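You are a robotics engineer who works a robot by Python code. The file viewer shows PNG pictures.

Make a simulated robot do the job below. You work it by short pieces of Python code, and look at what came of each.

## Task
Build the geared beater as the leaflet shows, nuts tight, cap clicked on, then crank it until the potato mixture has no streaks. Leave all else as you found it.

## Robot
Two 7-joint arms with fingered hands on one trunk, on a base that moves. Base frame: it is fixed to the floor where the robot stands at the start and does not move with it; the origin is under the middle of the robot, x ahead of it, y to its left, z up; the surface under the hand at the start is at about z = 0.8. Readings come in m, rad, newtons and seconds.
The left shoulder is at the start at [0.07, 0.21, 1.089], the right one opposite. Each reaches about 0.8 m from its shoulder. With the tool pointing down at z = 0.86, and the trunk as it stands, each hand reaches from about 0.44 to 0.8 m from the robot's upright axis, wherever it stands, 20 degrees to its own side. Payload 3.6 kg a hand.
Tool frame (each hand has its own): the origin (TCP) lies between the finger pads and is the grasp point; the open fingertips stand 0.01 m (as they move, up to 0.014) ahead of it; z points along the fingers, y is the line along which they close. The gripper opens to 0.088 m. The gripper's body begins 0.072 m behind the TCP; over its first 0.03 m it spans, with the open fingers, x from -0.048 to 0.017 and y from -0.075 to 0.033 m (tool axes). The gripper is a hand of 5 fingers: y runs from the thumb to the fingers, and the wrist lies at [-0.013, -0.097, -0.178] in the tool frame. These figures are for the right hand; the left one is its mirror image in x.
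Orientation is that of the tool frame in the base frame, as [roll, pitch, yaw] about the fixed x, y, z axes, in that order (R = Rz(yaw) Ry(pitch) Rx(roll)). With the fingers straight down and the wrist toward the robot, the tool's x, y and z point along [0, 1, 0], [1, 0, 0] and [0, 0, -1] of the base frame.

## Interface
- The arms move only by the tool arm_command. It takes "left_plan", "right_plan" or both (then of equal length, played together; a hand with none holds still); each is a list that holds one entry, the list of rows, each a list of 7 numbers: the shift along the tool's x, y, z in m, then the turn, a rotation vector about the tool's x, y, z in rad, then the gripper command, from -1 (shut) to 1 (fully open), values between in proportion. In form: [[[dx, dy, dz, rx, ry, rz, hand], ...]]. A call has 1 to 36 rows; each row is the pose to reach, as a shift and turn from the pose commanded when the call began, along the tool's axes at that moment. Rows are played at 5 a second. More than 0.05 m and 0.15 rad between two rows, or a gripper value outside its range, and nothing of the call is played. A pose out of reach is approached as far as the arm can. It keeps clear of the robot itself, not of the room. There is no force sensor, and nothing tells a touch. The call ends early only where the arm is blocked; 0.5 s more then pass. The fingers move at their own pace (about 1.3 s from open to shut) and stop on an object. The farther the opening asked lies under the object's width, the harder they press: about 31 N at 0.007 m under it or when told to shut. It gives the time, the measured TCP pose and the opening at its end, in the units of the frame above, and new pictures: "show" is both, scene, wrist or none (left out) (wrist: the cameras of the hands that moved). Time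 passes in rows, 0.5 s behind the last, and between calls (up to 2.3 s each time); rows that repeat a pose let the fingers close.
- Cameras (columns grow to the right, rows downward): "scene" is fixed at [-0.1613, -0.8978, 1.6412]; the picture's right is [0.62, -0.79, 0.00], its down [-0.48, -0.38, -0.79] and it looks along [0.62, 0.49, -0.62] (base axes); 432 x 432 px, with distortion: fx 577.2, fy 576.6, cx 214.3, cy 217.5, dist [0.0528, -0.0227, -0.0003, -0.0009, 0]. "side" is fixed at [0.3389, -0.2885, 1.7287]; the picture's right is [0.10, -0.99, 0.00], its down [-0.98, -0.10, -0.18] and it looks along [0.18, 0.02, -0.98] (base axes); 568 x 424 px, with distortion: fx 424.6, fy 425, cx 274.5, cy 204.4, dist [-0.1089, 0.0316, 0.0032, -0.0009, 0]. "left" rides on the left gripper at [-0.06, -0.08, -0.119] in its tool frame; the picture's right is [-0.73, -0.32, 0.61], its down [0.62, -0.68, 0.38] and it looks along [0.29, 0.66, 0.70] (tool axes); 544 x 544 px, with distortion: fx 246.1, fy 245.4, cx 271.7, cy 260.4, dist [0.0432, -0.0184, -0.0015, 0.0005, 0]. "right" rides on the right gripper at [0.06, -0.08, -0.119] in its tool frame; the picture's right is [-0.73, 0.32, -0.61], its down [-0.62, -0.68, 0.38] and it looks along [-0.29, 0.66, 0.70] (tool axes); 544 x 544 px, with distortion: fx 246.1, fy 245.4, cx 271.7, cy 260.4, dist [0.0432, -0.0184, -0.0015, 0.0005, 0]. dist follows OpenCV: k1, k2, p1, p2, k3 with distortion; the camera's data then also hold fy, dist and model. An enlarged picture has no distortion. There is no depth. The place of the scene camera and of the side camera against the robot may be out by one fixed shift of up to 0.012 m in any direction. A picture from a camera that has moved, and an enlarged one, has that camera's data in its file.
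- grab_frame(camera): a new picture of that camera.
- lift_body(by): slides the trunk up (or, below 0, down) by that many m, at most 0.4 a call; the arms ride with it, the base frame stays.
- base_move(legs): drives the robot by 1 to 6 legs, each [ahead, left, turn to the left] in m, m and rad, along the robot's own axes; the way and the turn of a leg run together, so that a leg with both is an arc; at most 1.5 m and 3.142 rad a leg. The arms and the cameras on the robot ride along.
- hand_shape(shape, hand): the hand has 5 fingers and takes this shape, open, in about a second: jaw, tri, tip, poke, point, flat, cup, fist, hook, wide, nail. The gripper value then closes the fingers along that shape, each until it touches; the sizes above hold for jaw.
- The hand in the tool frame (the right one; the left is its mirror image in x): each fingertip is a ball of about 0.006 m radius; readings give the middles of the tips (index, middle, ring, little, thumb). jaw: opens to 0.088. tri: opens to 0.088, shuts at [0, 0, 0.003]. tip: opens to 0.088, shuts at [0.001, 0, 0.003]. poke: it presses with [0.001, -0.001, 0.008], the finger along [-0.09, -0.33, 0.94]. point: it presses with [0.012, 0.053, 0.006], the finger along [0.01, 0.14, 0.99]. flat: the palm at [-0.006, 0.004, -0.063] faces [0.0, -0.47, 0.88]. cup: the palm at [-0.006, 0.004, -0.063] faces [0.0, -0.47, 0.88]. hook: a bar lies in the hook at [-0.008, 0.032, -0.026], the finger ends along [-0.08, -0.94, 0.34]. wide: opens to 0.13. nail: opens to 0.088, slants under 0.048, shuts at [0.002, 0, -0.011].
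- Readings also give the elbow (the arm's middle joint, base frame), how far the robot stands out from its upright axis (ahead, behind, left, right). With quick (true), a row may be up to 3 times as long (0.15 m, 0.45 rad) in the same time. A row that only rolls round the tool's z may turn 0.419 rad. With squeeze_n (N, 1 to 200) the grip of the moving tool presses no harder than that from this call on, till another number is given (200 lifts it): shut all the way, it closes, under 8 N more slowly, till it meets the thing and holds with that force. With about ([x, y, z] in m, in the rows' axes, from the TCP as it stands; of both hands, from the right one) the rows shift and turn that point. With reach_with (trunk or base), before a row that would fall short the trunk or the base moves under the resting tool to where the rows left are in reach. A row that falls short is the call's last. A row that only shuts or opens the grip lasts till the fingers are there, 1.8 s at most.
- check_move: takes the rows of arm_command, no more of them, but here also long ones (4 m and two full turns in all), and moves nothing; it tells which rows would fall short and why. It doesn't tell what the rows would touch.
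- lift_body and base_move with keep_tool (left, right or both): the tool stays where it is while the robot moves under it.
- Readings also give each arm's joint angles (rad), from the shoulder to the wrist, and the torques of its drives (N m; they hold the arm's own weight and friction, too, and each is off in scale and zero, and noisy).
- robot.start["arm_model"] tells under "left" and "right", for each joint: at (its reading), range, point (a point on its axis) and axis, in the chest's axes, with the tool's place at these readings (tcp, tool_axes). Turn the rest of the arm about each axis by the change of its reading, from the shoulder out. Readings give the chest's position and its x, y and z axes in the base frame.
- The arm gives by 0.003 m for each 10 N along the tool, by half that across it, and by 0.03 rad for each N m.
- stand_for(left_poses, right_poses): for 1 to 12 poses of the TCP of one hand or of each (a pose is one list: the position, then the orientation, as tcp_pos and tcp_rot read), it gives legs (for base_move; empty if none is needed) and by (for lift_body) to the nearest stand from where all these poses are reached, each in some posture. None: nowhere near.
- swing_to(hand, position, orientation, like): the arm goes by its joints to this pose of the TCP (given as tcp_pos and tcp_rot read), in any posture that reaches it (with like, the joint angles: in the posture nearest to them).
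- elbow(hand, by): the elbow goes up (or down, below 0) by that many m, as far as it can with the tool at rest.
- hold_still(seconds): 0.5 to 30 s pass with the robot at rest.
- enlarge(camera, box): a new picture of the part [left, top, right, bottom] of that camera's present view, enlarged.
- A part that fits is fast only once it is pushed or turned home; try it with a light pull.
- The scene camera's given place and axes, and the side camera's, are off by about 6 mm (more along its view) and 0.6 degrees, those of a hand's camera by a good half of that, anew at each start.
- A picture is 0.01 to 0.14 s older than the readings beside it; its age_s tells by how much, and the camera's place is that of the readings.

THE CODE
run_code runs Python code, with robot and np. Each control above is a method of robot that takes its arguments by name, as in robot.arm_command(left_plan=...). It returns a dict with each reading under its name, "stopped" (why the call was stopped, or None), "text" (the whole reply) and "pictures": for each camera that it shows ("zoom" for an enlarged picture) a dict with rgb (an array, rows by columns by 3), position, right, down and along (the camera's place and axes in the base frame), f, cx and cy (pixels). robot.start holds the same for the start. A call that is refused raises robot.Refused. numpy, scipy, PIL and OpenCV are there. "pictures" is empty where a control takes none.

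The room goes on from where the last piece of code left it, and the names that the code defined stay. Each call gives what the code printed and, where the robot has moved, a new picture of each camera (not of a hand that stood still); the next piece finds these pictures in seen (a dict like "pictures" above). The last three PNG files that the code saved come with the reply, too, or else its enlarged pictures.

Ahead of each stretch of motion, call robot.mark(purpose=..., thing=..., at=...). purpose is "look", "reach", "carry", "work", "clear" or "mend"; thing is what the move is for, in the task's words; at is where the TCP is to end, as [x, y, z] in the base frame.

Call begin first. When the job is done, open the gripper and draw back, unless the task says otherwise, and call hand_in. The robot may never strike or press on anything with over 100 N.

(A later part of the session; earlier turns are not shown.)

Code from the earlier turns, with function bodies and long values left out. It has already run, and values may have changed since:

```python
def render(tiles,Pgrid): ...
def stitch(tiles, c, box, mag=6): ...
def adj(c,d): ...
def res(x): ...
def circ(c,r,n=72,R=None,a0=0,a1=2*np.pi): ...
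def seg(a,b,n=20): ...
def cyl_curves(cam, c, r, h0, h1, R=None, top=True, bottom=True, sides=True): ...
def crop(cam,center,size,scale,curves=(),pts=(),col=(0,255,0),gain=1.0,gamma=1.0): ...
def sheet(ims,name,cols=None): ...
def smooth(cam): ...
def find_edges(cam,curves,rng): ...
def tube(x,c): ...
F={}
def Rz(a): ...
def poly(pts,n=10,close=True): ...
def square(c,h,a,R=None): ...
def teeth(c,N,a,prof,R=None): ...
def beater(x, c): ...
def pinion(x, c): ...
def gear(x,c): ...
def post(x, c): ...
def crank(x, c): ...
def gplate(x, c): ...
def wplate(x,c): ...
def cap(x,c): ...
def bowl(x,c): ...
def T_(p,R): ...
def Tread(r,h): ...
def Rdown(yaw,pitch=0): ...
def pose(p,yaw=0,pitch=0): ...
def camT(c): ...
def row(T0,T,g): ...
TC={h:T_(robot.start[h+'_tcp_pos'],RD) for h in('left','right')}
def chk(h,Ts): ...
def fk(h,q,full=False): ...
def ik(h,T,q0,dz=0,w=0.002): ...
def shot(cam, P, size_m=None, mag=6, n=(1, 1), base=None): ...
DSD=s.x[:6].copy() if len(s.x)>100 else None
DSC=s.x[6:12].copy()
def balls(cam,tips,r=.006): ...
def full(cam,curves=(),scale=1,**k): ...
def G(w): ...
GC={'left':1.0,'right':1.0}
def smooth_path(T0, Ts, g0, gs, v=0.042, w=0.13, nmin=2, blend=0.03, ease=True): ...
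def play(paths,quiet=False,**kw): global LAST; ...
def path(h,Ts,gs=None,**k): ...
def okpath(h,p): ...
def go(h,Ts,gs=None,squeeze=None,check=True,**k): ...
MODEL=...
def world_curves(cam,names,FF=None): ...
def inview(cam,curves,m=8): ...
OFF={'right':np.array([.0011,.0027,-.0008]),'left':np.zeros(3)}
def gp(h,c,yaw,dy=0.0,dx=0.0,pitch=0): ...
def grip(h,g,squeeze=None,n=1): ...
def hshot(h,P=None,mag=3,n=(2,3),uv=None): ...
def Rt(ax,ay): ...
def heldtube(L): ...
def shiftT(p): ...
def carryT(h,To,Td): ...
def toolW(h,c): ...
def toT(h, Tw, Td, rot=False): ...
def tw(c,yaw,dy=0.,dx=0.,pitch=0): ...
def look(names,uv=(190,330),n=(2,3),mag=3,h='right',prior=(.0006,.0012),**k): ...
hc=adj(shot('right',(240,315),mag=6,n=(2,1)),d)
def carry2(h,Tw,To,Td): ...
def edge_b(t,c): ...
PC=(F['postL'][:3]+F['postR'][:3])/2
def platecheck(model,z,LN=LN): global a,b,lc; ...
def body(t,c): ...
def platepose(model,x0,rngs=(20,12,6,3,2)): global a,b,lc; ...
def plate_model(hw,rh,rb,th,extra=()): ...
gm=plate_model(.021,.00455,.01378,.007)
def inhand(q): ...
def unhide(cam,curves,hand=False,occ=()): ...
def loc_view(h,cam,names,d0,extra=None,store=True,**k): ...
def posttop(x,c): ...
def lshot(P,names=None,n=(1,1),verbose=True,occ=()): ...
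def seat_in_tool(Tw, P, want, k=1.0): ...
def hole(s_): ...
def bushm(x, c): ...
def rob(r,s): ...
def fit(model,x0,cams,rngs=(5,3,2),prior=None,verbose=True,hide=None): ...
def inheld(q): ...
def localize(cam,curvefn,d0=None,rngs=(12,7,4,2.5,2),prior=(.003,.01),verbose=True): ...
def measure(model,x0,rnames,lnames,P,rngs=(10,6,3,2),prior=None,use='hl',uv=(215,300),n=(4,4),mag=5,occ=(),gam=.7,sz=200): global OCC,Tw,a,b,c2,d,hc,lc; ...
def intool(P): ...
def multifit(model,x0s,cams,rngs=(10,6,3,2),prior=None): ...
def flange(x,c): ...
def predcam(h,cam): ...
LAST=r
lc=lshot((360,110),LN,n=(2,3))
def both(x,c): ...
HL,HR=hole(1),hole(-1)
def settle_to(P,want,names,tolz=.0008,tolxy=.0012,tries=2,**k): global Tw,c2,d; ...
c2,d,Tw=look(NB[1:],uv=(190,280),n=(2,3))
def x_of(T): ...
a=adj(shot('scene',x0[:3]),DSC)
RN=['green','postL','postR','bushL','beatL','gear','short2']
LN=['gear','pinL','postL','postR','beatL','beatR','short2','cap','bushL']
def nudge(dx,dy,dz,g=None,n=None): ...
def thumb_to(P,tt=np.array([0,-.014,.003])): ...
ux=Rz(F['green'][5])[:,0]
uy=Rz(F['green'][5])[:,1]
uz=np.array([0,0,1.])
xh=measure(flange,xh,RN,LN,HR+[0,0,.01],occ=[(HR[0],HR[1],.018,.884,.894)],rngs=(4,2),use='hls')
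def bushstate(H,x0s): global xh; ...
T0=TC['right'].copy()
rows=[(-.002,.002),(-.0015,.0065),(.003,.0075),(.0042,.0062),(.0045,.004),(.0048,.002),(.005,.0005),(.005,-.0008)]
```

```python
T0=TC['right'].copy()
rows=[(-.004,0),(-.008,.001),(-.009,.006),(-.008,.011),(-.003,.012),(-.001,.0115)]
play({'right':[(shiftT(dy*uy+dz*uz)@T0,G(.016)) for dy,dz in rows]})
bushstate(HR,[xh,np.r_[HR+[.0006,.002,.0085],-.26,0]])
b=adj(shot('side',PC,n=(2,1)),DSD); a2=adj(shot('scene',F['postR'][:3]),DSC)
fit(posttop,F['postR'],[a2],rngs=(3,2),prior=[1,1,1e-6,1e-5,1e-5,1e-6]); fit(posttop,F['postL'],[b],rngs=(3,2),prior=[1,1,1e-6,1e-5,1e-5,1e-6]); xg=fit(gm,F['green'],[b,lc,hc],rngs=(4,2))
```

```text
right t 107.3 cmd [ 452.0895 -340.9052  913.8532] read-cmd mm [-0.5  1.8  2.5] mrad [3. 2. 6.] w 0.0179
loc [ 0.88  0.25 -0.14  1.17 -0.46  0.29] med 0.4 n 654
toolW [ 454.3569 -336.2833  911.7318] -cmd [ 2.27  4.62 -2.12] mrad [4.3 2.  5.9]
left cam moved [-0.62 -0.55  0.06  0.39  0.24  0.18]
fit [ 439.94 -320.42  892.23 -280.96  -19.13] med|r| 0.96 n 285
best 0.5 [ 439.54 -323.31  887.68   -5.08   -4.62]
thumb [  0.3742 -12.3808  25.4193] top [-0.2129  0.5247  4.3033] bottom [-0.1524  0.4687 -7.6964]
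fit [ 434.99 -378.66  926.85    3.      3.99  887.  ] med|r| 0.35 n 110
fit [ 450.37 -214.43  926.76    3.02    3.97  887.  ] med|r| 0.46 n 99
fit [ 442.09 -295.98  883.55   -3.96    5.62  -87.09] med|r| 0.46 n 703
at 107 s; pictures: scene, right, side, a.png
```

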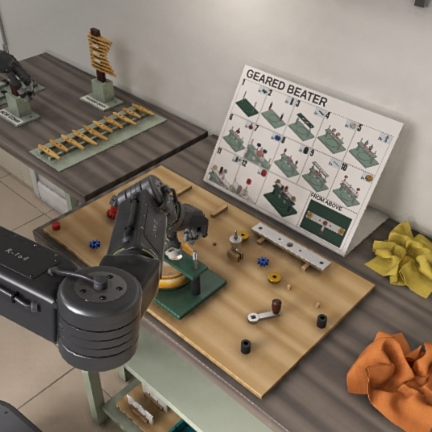

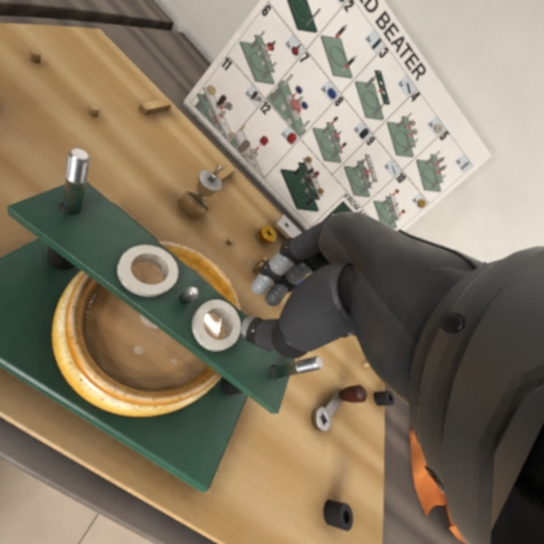

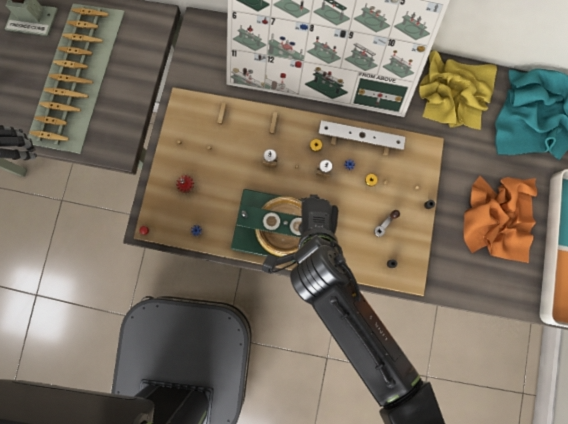

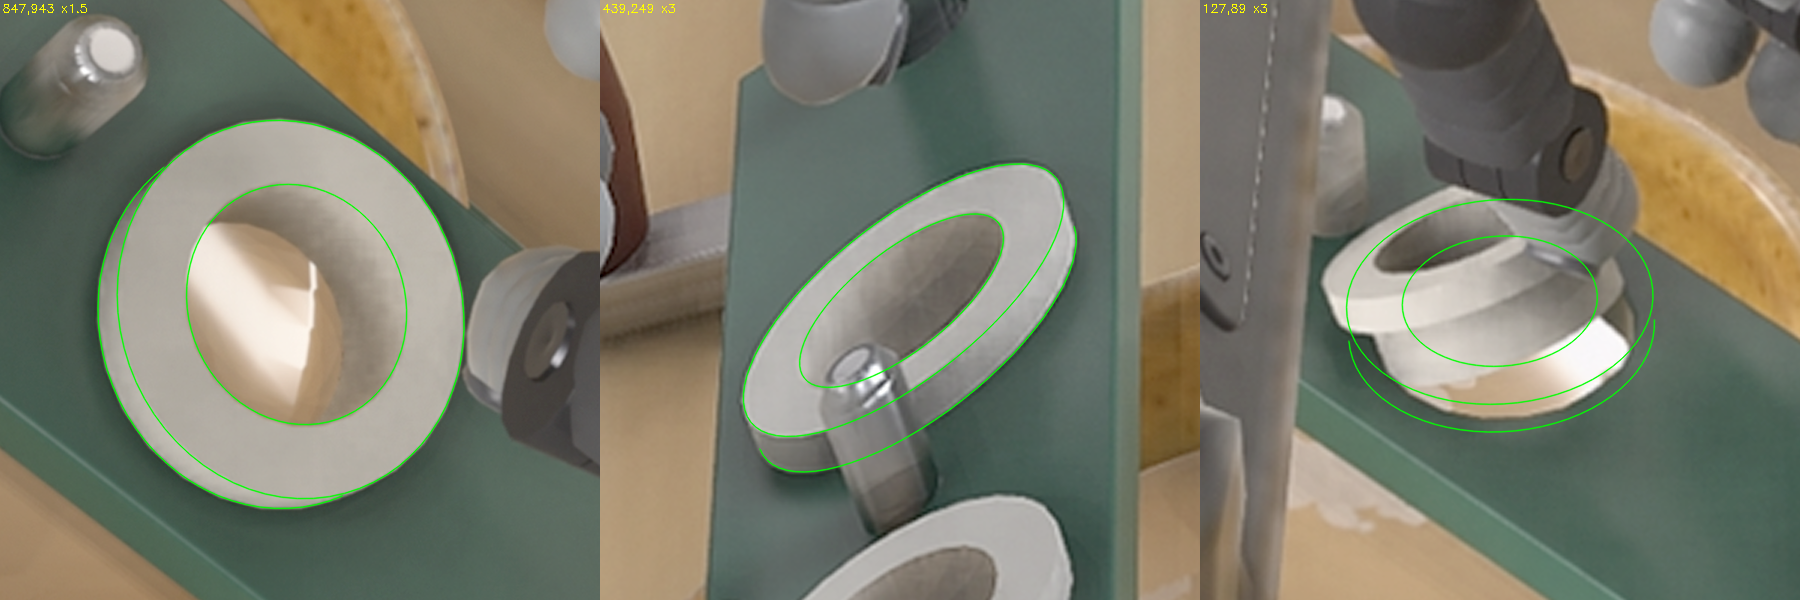

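```python
bushstate(HR,[xh]); print(a.get('age_s'))
```

```text
loc [ 0.89  0.25 -0.15  1.13 -0.45  0.29] med 0.41 n 656
toolW [ 454.3579 -336.283   911.7303] -cmd [ 2.27  4.62 -2.12] mrad [4.2 2.  5.9]
left cam moved [-0.62 -0.55  0.06  0.4   0.25  0.19]
fit [ 439.54 -323.34  887.64   -6.12   -5.52] med|r| 0.41 n 430
best 0.5 [ 439.54 -323.31  887.68   -5.24   -4.65]
thumb [  0.3751 -12.3805  25.4179] top [-0.212   0.5223  4.3006] bottom [-0.1509  0.4645 -7.6991]
0.11
at 107 s; pictures: a.png
```

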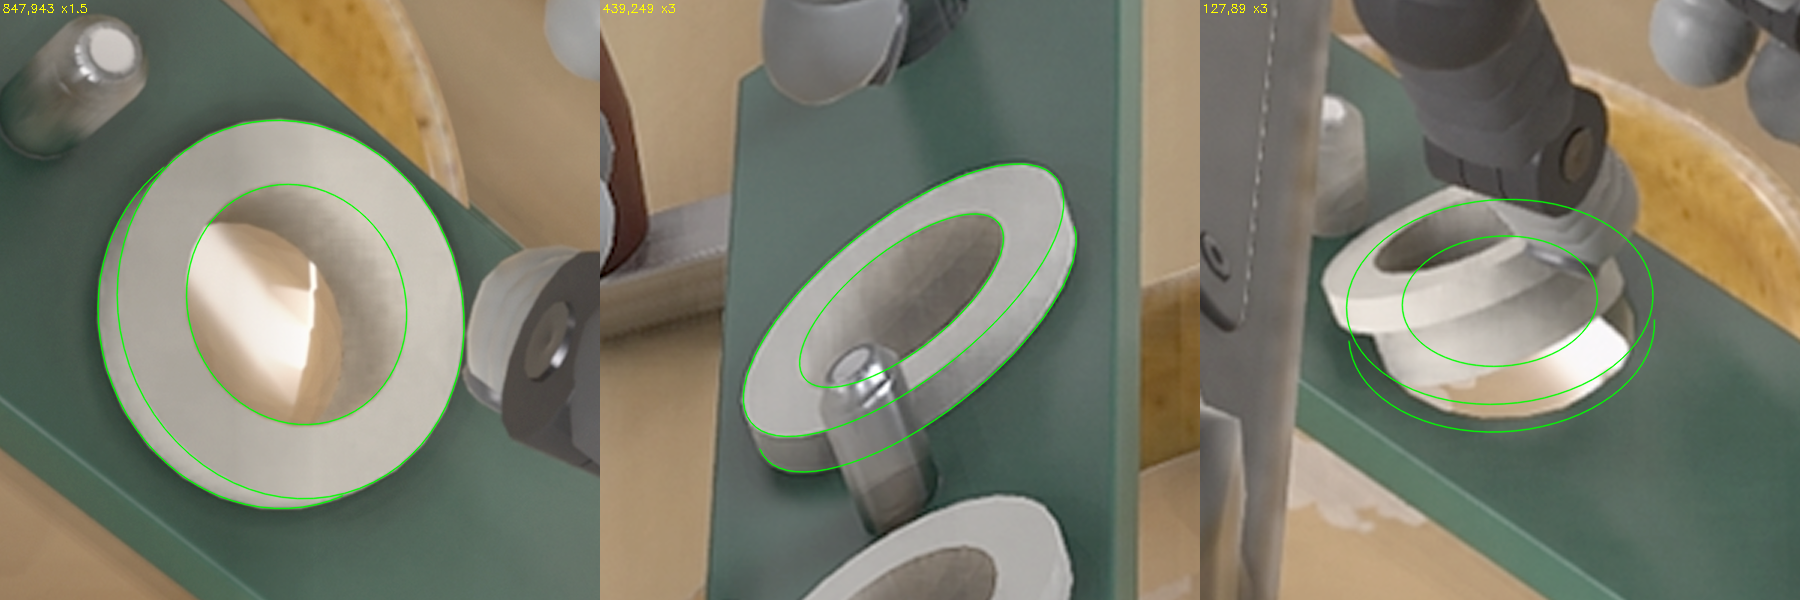

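```python
Tw0=Tw.copy(); r0=LAST
LAST=robot.hold_still(seconds=0.5)
print(LAST['t'],np.array(LAST['right_tcp_pos'])-r0['right_tcp_pos'],np.array(LAST['right_joint angles'])-r0['right_joint angles'])
bushstate(HR,[xh]); print('crept',(Tw[:3,3]-Tw0[:3,3])*1000)
```

```text
107.8 [ 0.     -0.0003  0.    ] [ 0.     0.     0.     0.     0.     0.    -0.002]
loc [ 0.9   0.24 -0.15  1.56 -0.38 -0.04] med 0.39 n 631
toolW [ 454.3463 -336.5736  911.6984] -cmd [ 2.26  4.33 -2.15] mrad [4.7 2.1 5.6]
left cam moved [-0.6  -0.6   0.03  0.37  0.29  0.19]
fit [ 439.51 -323.31  887.69   -3.6    -5.33] med|r| 0.26 n 497
best 0.73 [ 439.51 -323.31  887.7    -2.56   -6.52]
thumb [  0.3877 -12.6647  25.3872] top [-0.2381  0.5233  4.3193] bottom [-0.1576  0.4994 -7.6804]
crept [-0.0116 -0.2906 -0.0318]
at 108 s; pictures: scene, side, a.png
```

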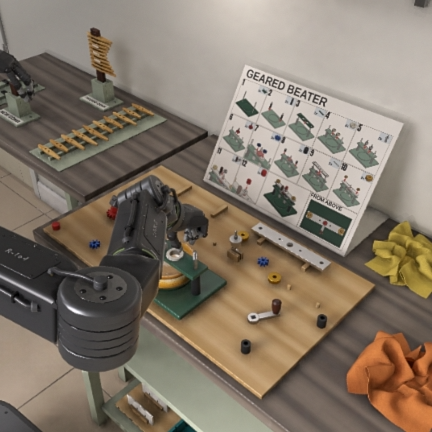

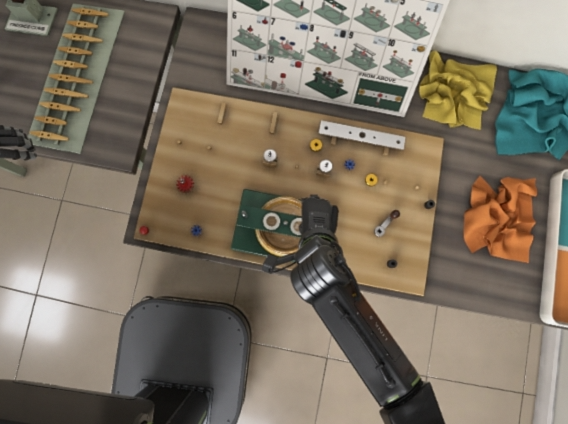

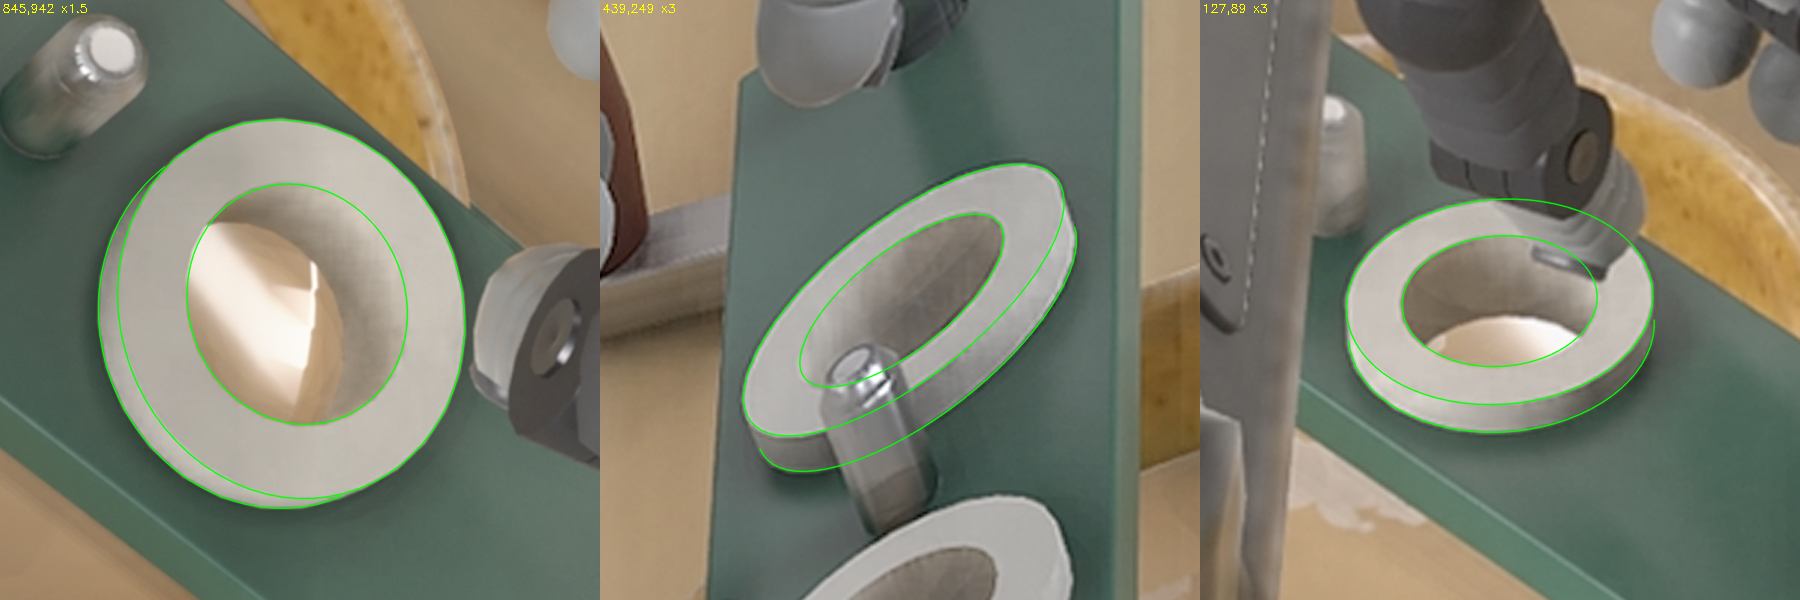

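```python
MODEL['bushR']=flange; F['bushR']=np.r_[xh[:3],0,0]; F['green'][:2]=[.44208,-.29615]; HL,HR=hole(1),hole(-1)
x=F['beatR']; p0=TC['right'][:3,3].copy(); OFF['right']=np.array([.0015,.0045,-.0025])
robot.mark(purpose='reach',thing='beater (right)',at=[x[0],x[1],.8672])
go('right',[T_(p0+[0.004,0,.035],TC['right'][:3,:3]),gp('right',[x[0]-.01,x[1],.94],-5),gp('right',[x[0],x[1],.897],-5)],blend=.02)
LAST=robot.hand_shape(shape='tip',hand='right'); GC['right']=1.0; print(LAST['right_fingertips'])
NB=['beatR','beatL','pinR','grey']
c2,d,Tw=look(NB,uv=(190,280),n=(2,3))
print('flange in tool',intool(x))
sheet([full(c2,inview(c2,world_curves(c2,NB)),gamma=.7,scale=.6)],'a.png')
```

```text
right t 109.6 cmd [ 575.1218 -373.2863  899.5   ] read-cmd mm [2.6 2.3 0.9] mrad [5. 1. 4.] w 0.0176
[[0.0004, 0.0496, 0.0019], [-0.0075, -0.0037, -0.0357], [-0.0206, -0.0056, -0.0469], [-0.031, -0.0074, -0.052], [-0.0003, -0.0488, 0.0017]]
loc [-0.11  0.7  -0.67 -1.38 -0.68 -1.46] med 0.37 n 299
toolW [ 579.3772 -368.092   895.3791] -cmd [ 4.26  5.19 -4.12] mrad [ 3.5 -1.7  3. ]
flange in tool [-1.0617 -2.7389 37.4979]
at 110 s; pictures: scene, right, side, a.png
```

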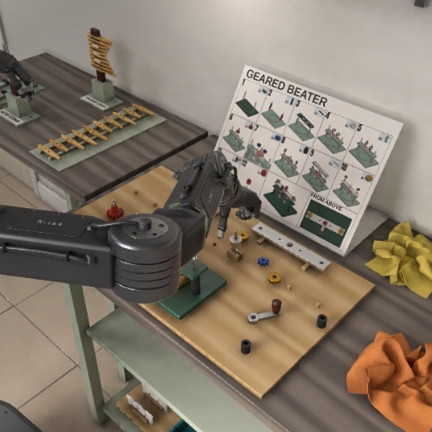

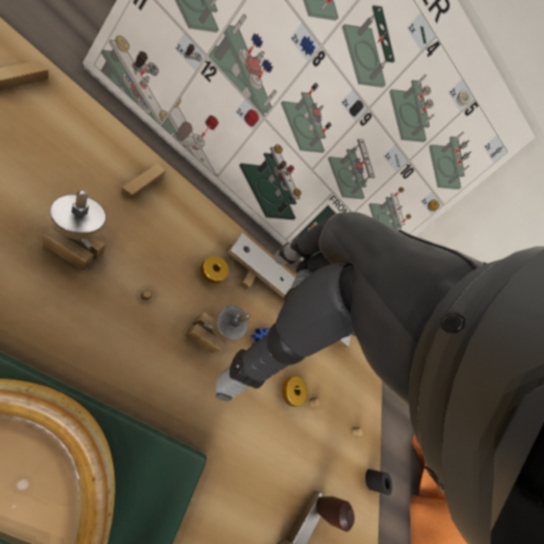

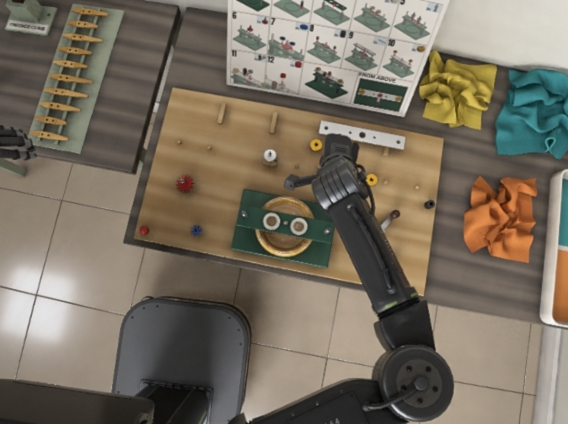

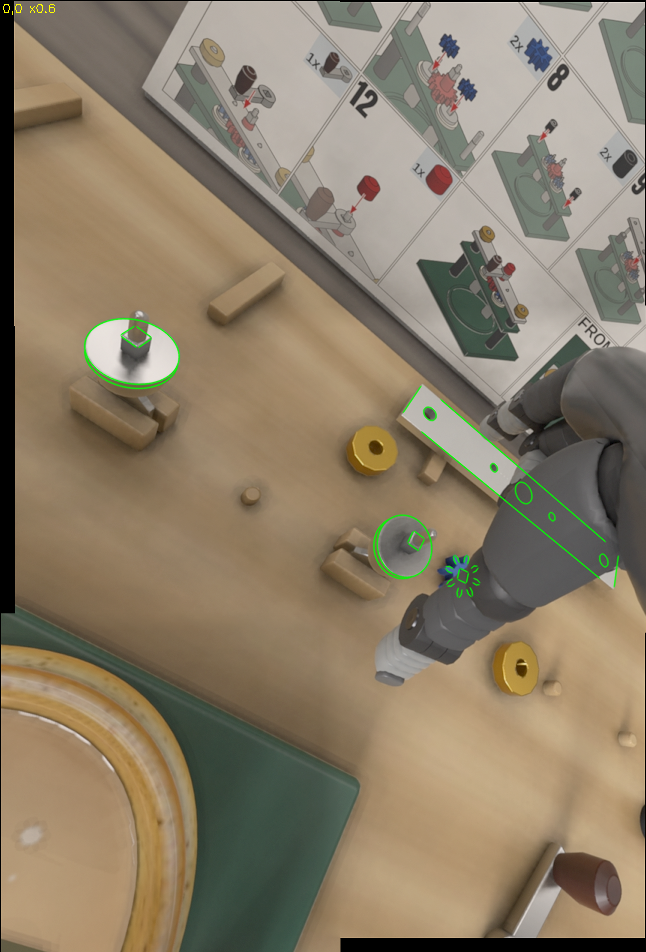

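```python
for n in('nut1','nut2'): MODEL[n]=lambda x,c:[circ(x[:3],.0128),circ(x[:3],.0042)]
def damp(e,b=.0012):
    # small corrections overshoot a little when the joints reverse
    return np.sign(e)*np.maximum(np.abs(e)*.45,np.abs(e)-b)
def approach(P,want,g=None,v=.012,dz=0):
    dlt=np.asarray(P[:3])-(Tw@np.r_[want,1])[:3]; dlt[:2]=damp(dlt[:2]); dlt[2]+=dz
    return go('right',shiftT(dlt)@TC['right'],g,v=v)
WB=np.array([.0003,0,.0098])
approach(x,WB,G(.016),v=.008,dz=-.0005)
NB=['beatR','beatL','grey','nut1','nut2','crank']
c2,d,Tw=look(NB,uv=(190,330),n=(2,3))
print('flange in tool',intool(x),LAST['right_fingertips'])
def tipsW(): return (np.array(LAST['right_fingertips'])[[0,4]]@Tw[:3,:3].T+Tw[:3,3])
hc=adj(shot('right',x[:3]),d); lc=lshot(x[:3]); a=adj(shot('scene',x[:3]),DSC)
sheet([crop(k,x[:3]+[0,0,.005],s_,500/s_,world_curves(k,['beatR'])+balls(k,tipsW()),gamma=.7) for k,s_ in((hc,500),(lc,200),(a,200))],'a.png')
```

```text
right t 112.3 cmd [ 573.5248 -373.7489  871.2935] read-cmd mm [0.7 4.3 0.8] mrad [ 5. -1.  4.] w 0.0205
loc [ 1.18 -0.22  0.   -1.51 -1.53 -2.11] med 0.42 n 584
toolW [ 577.2332 -367.5843  867.8255] -cmd [ 3.71  6.16 -3.47] mrad [ 3.4 -2.5  2.4]
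flange in tool [-1.2856 -0.5295  9.946 ] [[0.0002, 0.0117, 0.0031], [-0.0082, -0.0023, -0.0398], [-0.0206, -0.0056, -0.0469], [-0.031, -0.0074, -0.052], [0.0002, -0.0154, 0.0021]]
at 112 s; pictures: scene, right, side, a.png
```

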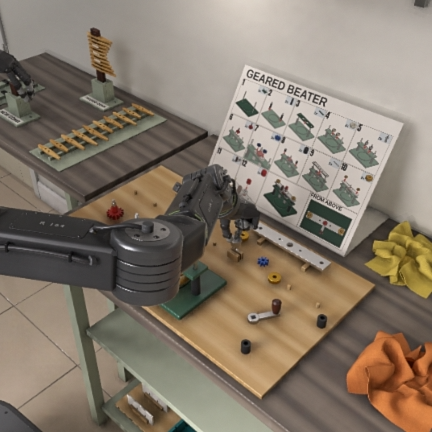

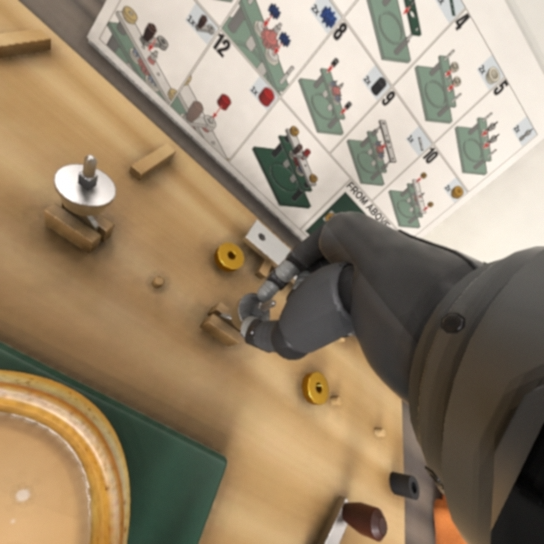

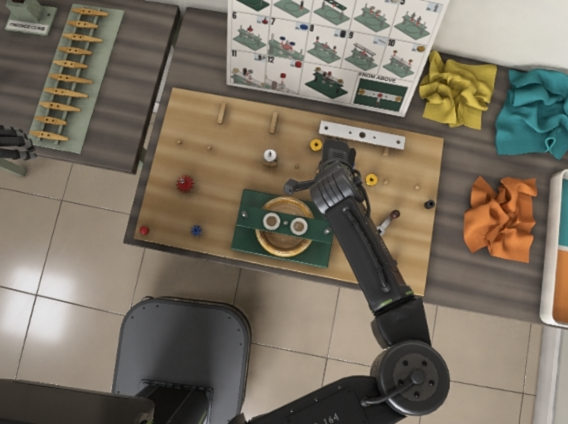

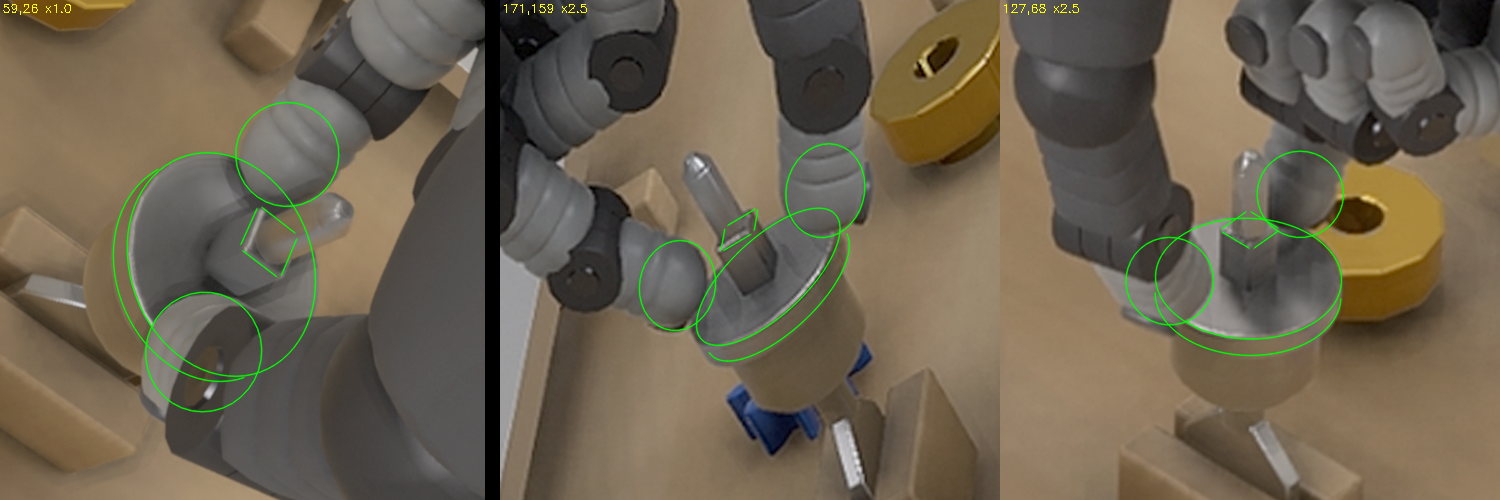

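```python
T=shiftT([-.0001,-.0008,0])@TC['right']
r=play({'right':[(T,G(.013)),(T,-1)]},squeeze_n=10)
c2,d,Tw=look(NB[1:],uv=(190,330),n=(2,3))
def beatm(x,c): # flange top centre, tilt, yaw
    R=Rt(x[3],x[4]); o=x[:3]; n=R[:,2]
    return cyl_curves(c,o,.0129,-.003,0,R,sides=False)+cyl_curves(c,o,.010,-.015,-.007,R,top=False)+square(o+.009*n,.003,x[5],R)+cyl_curves(c,o,.0025,.011,.019,R,top=False,bottom=False)
hc=adj(shot('right',x[:3]),d); hc['hand']=True; lc=lshot(x[:3],['beatL','nut1']); a=adj(shot('scene',x[:3]),DSC)
xh=fit(beatm,np.r_[x[:3],0,0,x[6]],[hc,lc,a],rngs=(5,3,2)); print(intool(xh),LAST['right_fingertips'])
sheet([crop(k,x[:3]+[0,0,.002],s_,500/s_,beatm(xh,k)+balls(k,tipsW()),gamma=.7) for k,s_ in((hc,500),(lc,200),(a,200))],'a.png')
```

```text
right t 114.2 cmd [ 573.4248 -374.5489  871.2935] read-cmd mm [-1.4  4.9  2.6] mrad [ 5. -1.  4.] w 0.0016
loc [ 1.5  -1.28 -0.96 -0.01 -1.57 -1.38] med 0.42 n 507
toolW [ 575.4058 -368.5904  868.5667] -cmd [ 1.98  5.96 -2.73] mrad [ 4.9 -2.6  3.1]
left cam moved [-0.25 -0.08 -0.17 -0.17  0.39 -0.86]
fit [ 575.87 -368.54  857.55   21.37   61.34  564.85] med|r| 0.57 n 490
[ 0.0285  0.4325 11.0201] [[0.001, 0.0059, 0.0042], [-0.007, -0.0033, -0.0449], [-0.0214, -0.0053, -0.0502], [-0.0299, -0.0063, -0.0556], [-0.0003, -0.0071, 0.0016]]
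at 114 s; pictures: scene, right, side, a.png
```

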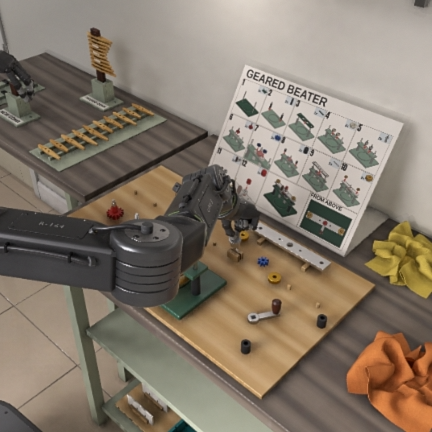

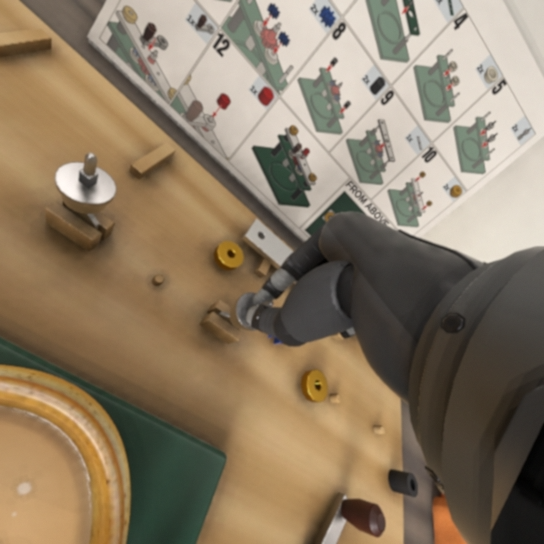

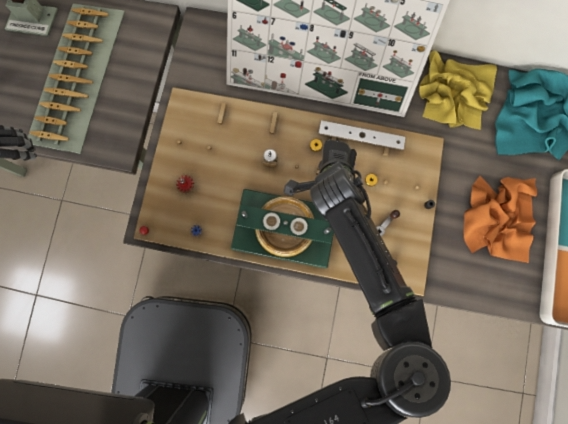

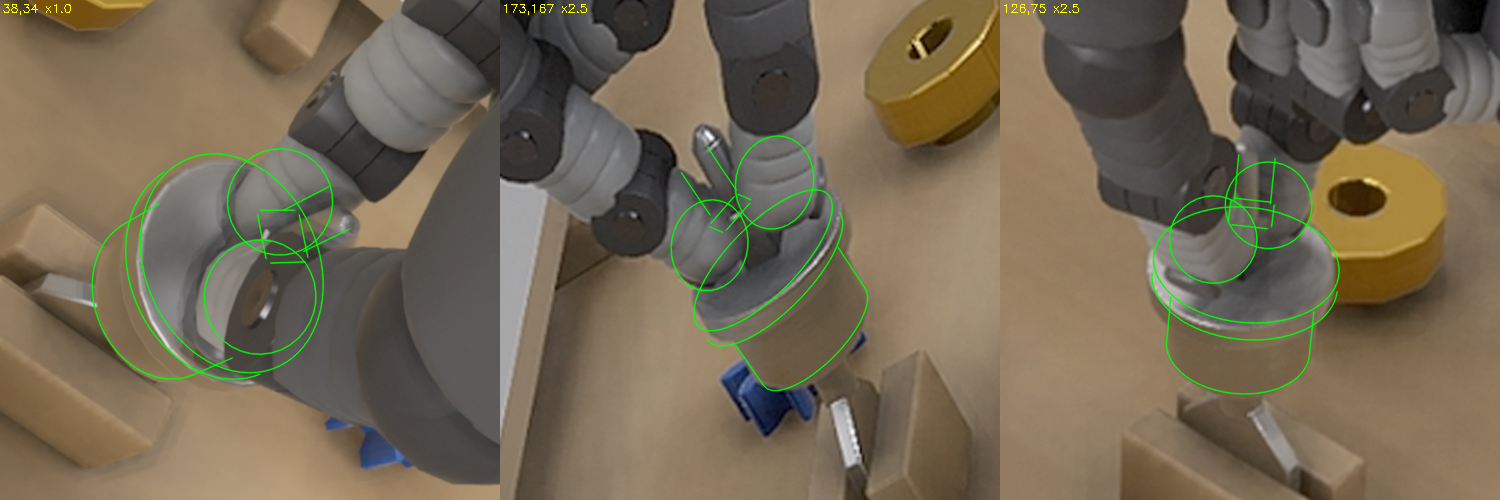

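```python
BR=F['bushR'][:3].copy()
robot.mark(purpose='carry',thing='beater (right)',at=[BR[0],BR[1],.902])
go('right',shiftT([.0004,0,.05])@TC['right'],v=.014)
c2,d,Tw=look(NB[1:],uv=(190,330),n=(2,3))
P=(Tw@[0,0,.011,1])[:3]
hc=adj(shot('right',P-[0,0,.015],n=(2,1)),d); hc['hand']=True; lc=lshot(P-[0,0,.015],['beatL','nut1']); a=adj(shot('scene',P-[0,0,.015]),DSC)
def beat0(x,c):
    R=Rt(x[3],x[4]); o=x[:3]
    return cyl_curves(c,o,.0129,-.003,0,R,sides=False)+cyl_curves(c,o,.010,-.015,-.007,R,top=False)
xh=multifit(beat0,[np.r_[P+[0,0,dz],0,0] for dz in(-.003,0,.003)],[hc,lc,a],rngs=(8,5,3,2)); print(intool(xh),LAST['right_fingertips'])
sheet([crop(k,P-[0,0,.018],s_,600/s_,beat0(xh,k),gamma=.7) for k,s_ in((hc,600),(lc,300),(a,300))],'a.png')
```

```text
right t 115.9 cmd [ 573.8248 -374.5489  921.2935] read-cmd mm [0.6 0.4 2.1] mrad [ 5. -1.  4.] w 0.0011
loc [ 0.16  0.09 -1.01  0.79 -0.33 -0.65] med 0.39 n 776
toolW [ 576.3615 -371.556   917.863 ] -cmd [ 2.54  2.99 -3.43] mrad [ 5.7 -1.3  3.8]
left cam moved [-0.18 -0.09  0.01 -0.13  0.24 -0.51]
best 0.3 [ 574.06 -372.01  905.66   21.95   68.06]
[-0.7113 -2.2685 12.1922] [[0.001, 0.0059, 0.0042], [-0.0066, -0.0011, -0.048], [-0.0205, -0.0045, -0.0543], [-0.0306, -0.0046, -0.0575], [0.0002, -0.0075, 0.0023]]
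at 116 s; pictures: scene, right, side, a.png
```

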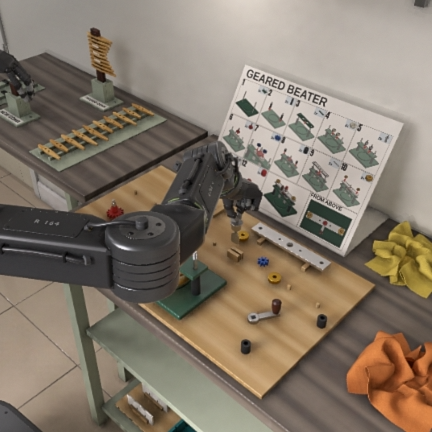

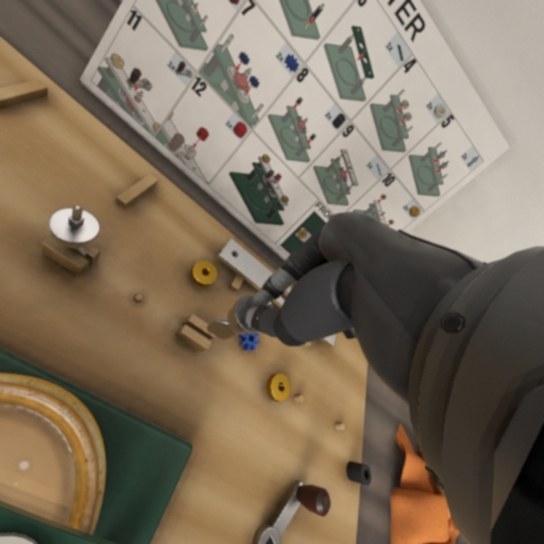

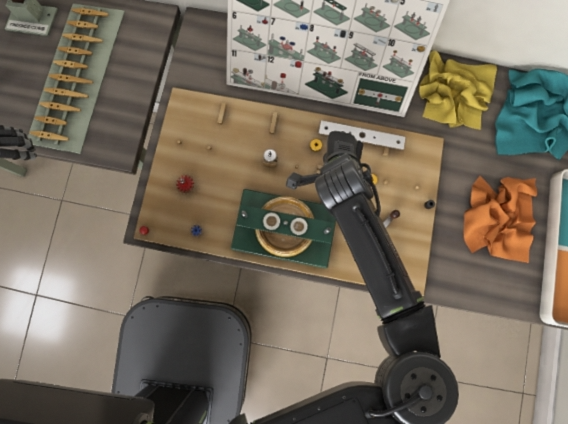

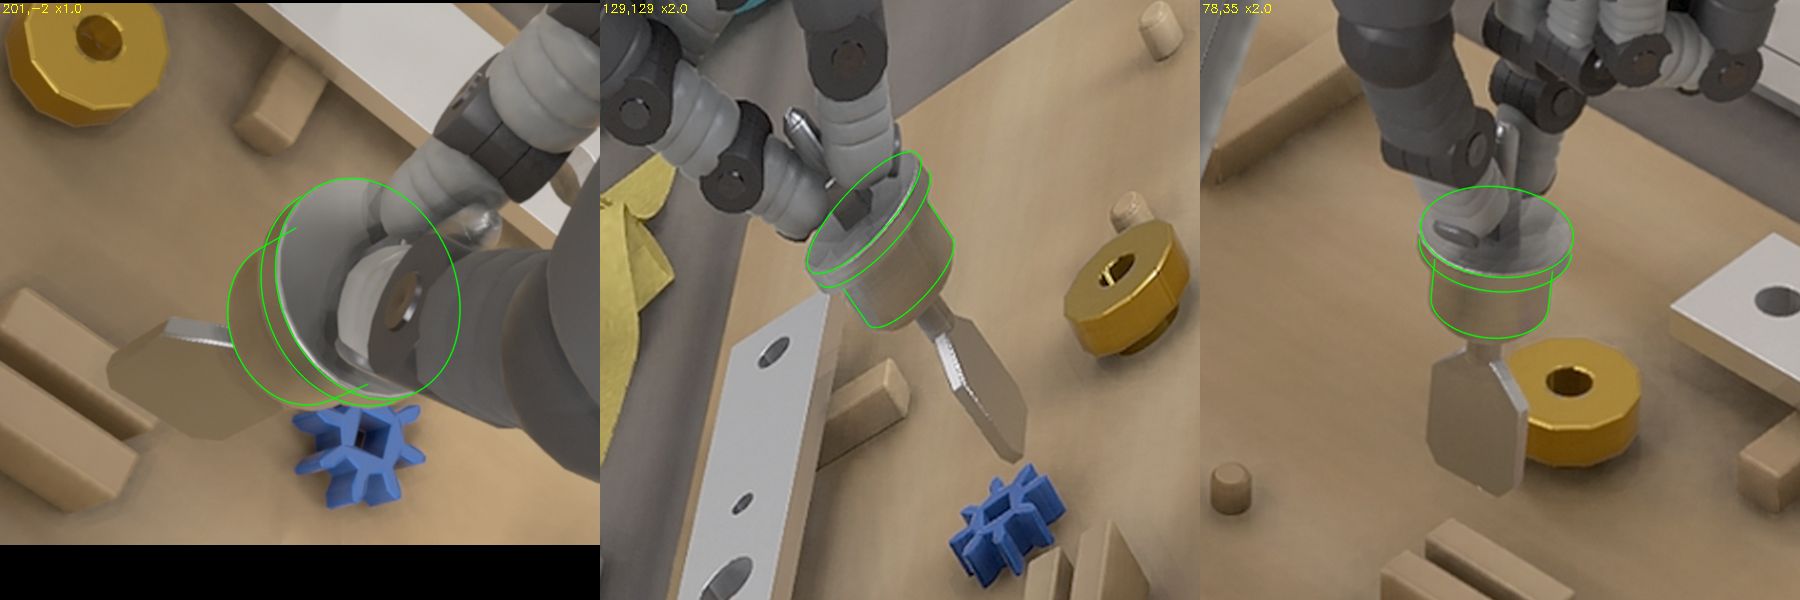

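```python
def blade(x,c,D):
    w,zs,zn,wn,zc,wc,zb,t=D; R=Rt(x[3],x[4])@Rz(x[5])
    pts=np.array([[-t,wn,zn],[-t,w,zs],[-t,w,zc],[-t,wc,zb],[-t,-wc,zb],[-t,-w,zc],[-t,-w,zs],[-t,-wn,zn]])
    return poly(x[:3]+pts@R.T,12,close=False)
def beatD(x,c): return beat0(x,c)+blade(x,c,x[6:14])
D0=[.0095,-.029,-.022,.003,-.049,.006,-.052,.0012]
xb_=fit(beatD,np.r_[xh,-.085,D0],[hc,lc,a],rngs=(10,6,4,2),prior=[1]*6+[.001,.002,.002,.001,.002,.002,.001,.0001])
DB=xb_[6:].copy(); xh=xb_[:6].copy()
def beatF(x,c): return beat0(x,c)+blade(x,c,DB)
print(intool(xh))
sheet([crop(k,P-[0,0,.022],s_,600/s_,beatF(xh,k),gamma=.7) for k,s_ in((hc,500),(lc,240),(a,240))],'a.png')
```

```text
fit [ 574.25 -371.89  905.49    7.18   89.    -59.74    9.89  -32.76  -24.87    2.27  -48.27    6.49  -52.14    1.28] med|r| 0.53 n 643
[-0.5847 -2.0844 12.3643]
at 116 s; pictures: a.png
```

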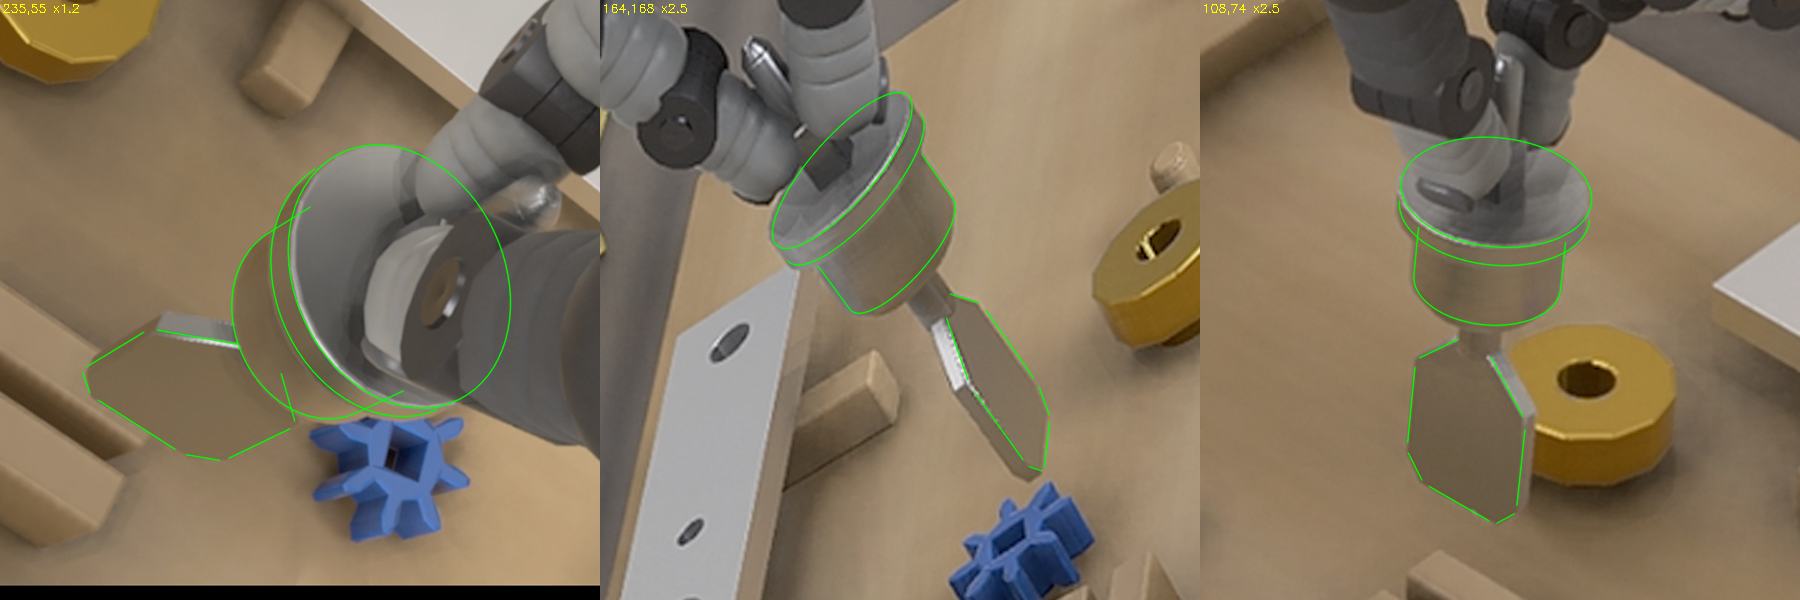

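```python
def Tof(x): return T_(x[:3],Rt(x[3],x[4])@(Rz(x[5]) if len(x)>5 else np.eye(3)))
def x_of6(T):
    x=x_of(T); M=Rt(x[3],x[4]).T@T[:3,:3]; return np.r_[x,np.arctan2(M[1,0],M[0,0])]
AY=-.0865
To=Tof(xh); Tin=np.linalg.inv(Tw)@To
T=carry2('right',Tw,To,T_(BR+[0,0,.061],Rz(AY+np.pi/8))); T[:3,3]+=[.0008,-.001,0]; p0=TC['right'][:3,3].copy()
go('right',[T_([p0[0]-.015,p0[1]+.005,.982],TC['right'][:3,:3]),T_([T[0,3]+.005,T[1,3],.985],T[:3,:3]),T],blend=.035,v=.032)
RN=['green','postL','postR','bushL','bushR','beatL','gear']; LN=['gear','pinL','postL','postR','beatL','short2','cap','bushL','nut1','nut2']
def beatcheck(B,zf,use='hl',rngs=(10,6,3,2),model=None):
    global xh,Tin
    xh=measure(model or beatF,lambda Tw:x_of6(Tw@Tin),RN,LN,B+[0,0,max(.006,zf-.03)],occ=[(B[0],B[1],.013,B[2]+zf-.03,B[2]+zf)],rngs=rngs,use=use,sz=240)
    n=Rt(*xh[3:5])[:,2]; Tin=np.linalg.inv(Tw)@Tof(xh)
    print('flange',(xh[:3]-B)*1000,'body end',(xh[:3]-.015*n-B)*1000,'tip',(xh[:3]-.052*n-B)*1000,'yaw',np.degrees(xh[5]-AY).round(1),'in tool',intool(xh),'w',LAST['right_width'])
beatcheck(BR,.061)
```

```text
right t 117.9 cmd [ 438.5591 -326.5443  964.6359] read-cmd mm [0.6 1.5 4.8] mrad [ 3.  1. -0.] w 0.0013
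loc [ 1.06  0.28 -0.    2.85 -1.27 -0.  ] med 0.44 n 1139
toolW [ 442.2161 -321.9741  964.9441] -cmd [3.66 4.57 0.31] mrad [ 6.2 -0.6 -0.5]
left cam moved [-0.45 -0.67 -0.13  0.47  0.27 -0.05]
fit [ 441.22 -322.84  952.07   30.61  -19.04  314.99] med|r| 0.52 n 383
flange [ 1.7074  0.4691 64.3665] body end [ 1.993   0.9281 49.3763] tip [ 2.6975  2.0603 12.4003] yaw 23.0 in tool [-0.6415 -2.3672 12.7101] w 0.0013
at 118 s; pictures: scene, right, side, a.png
```

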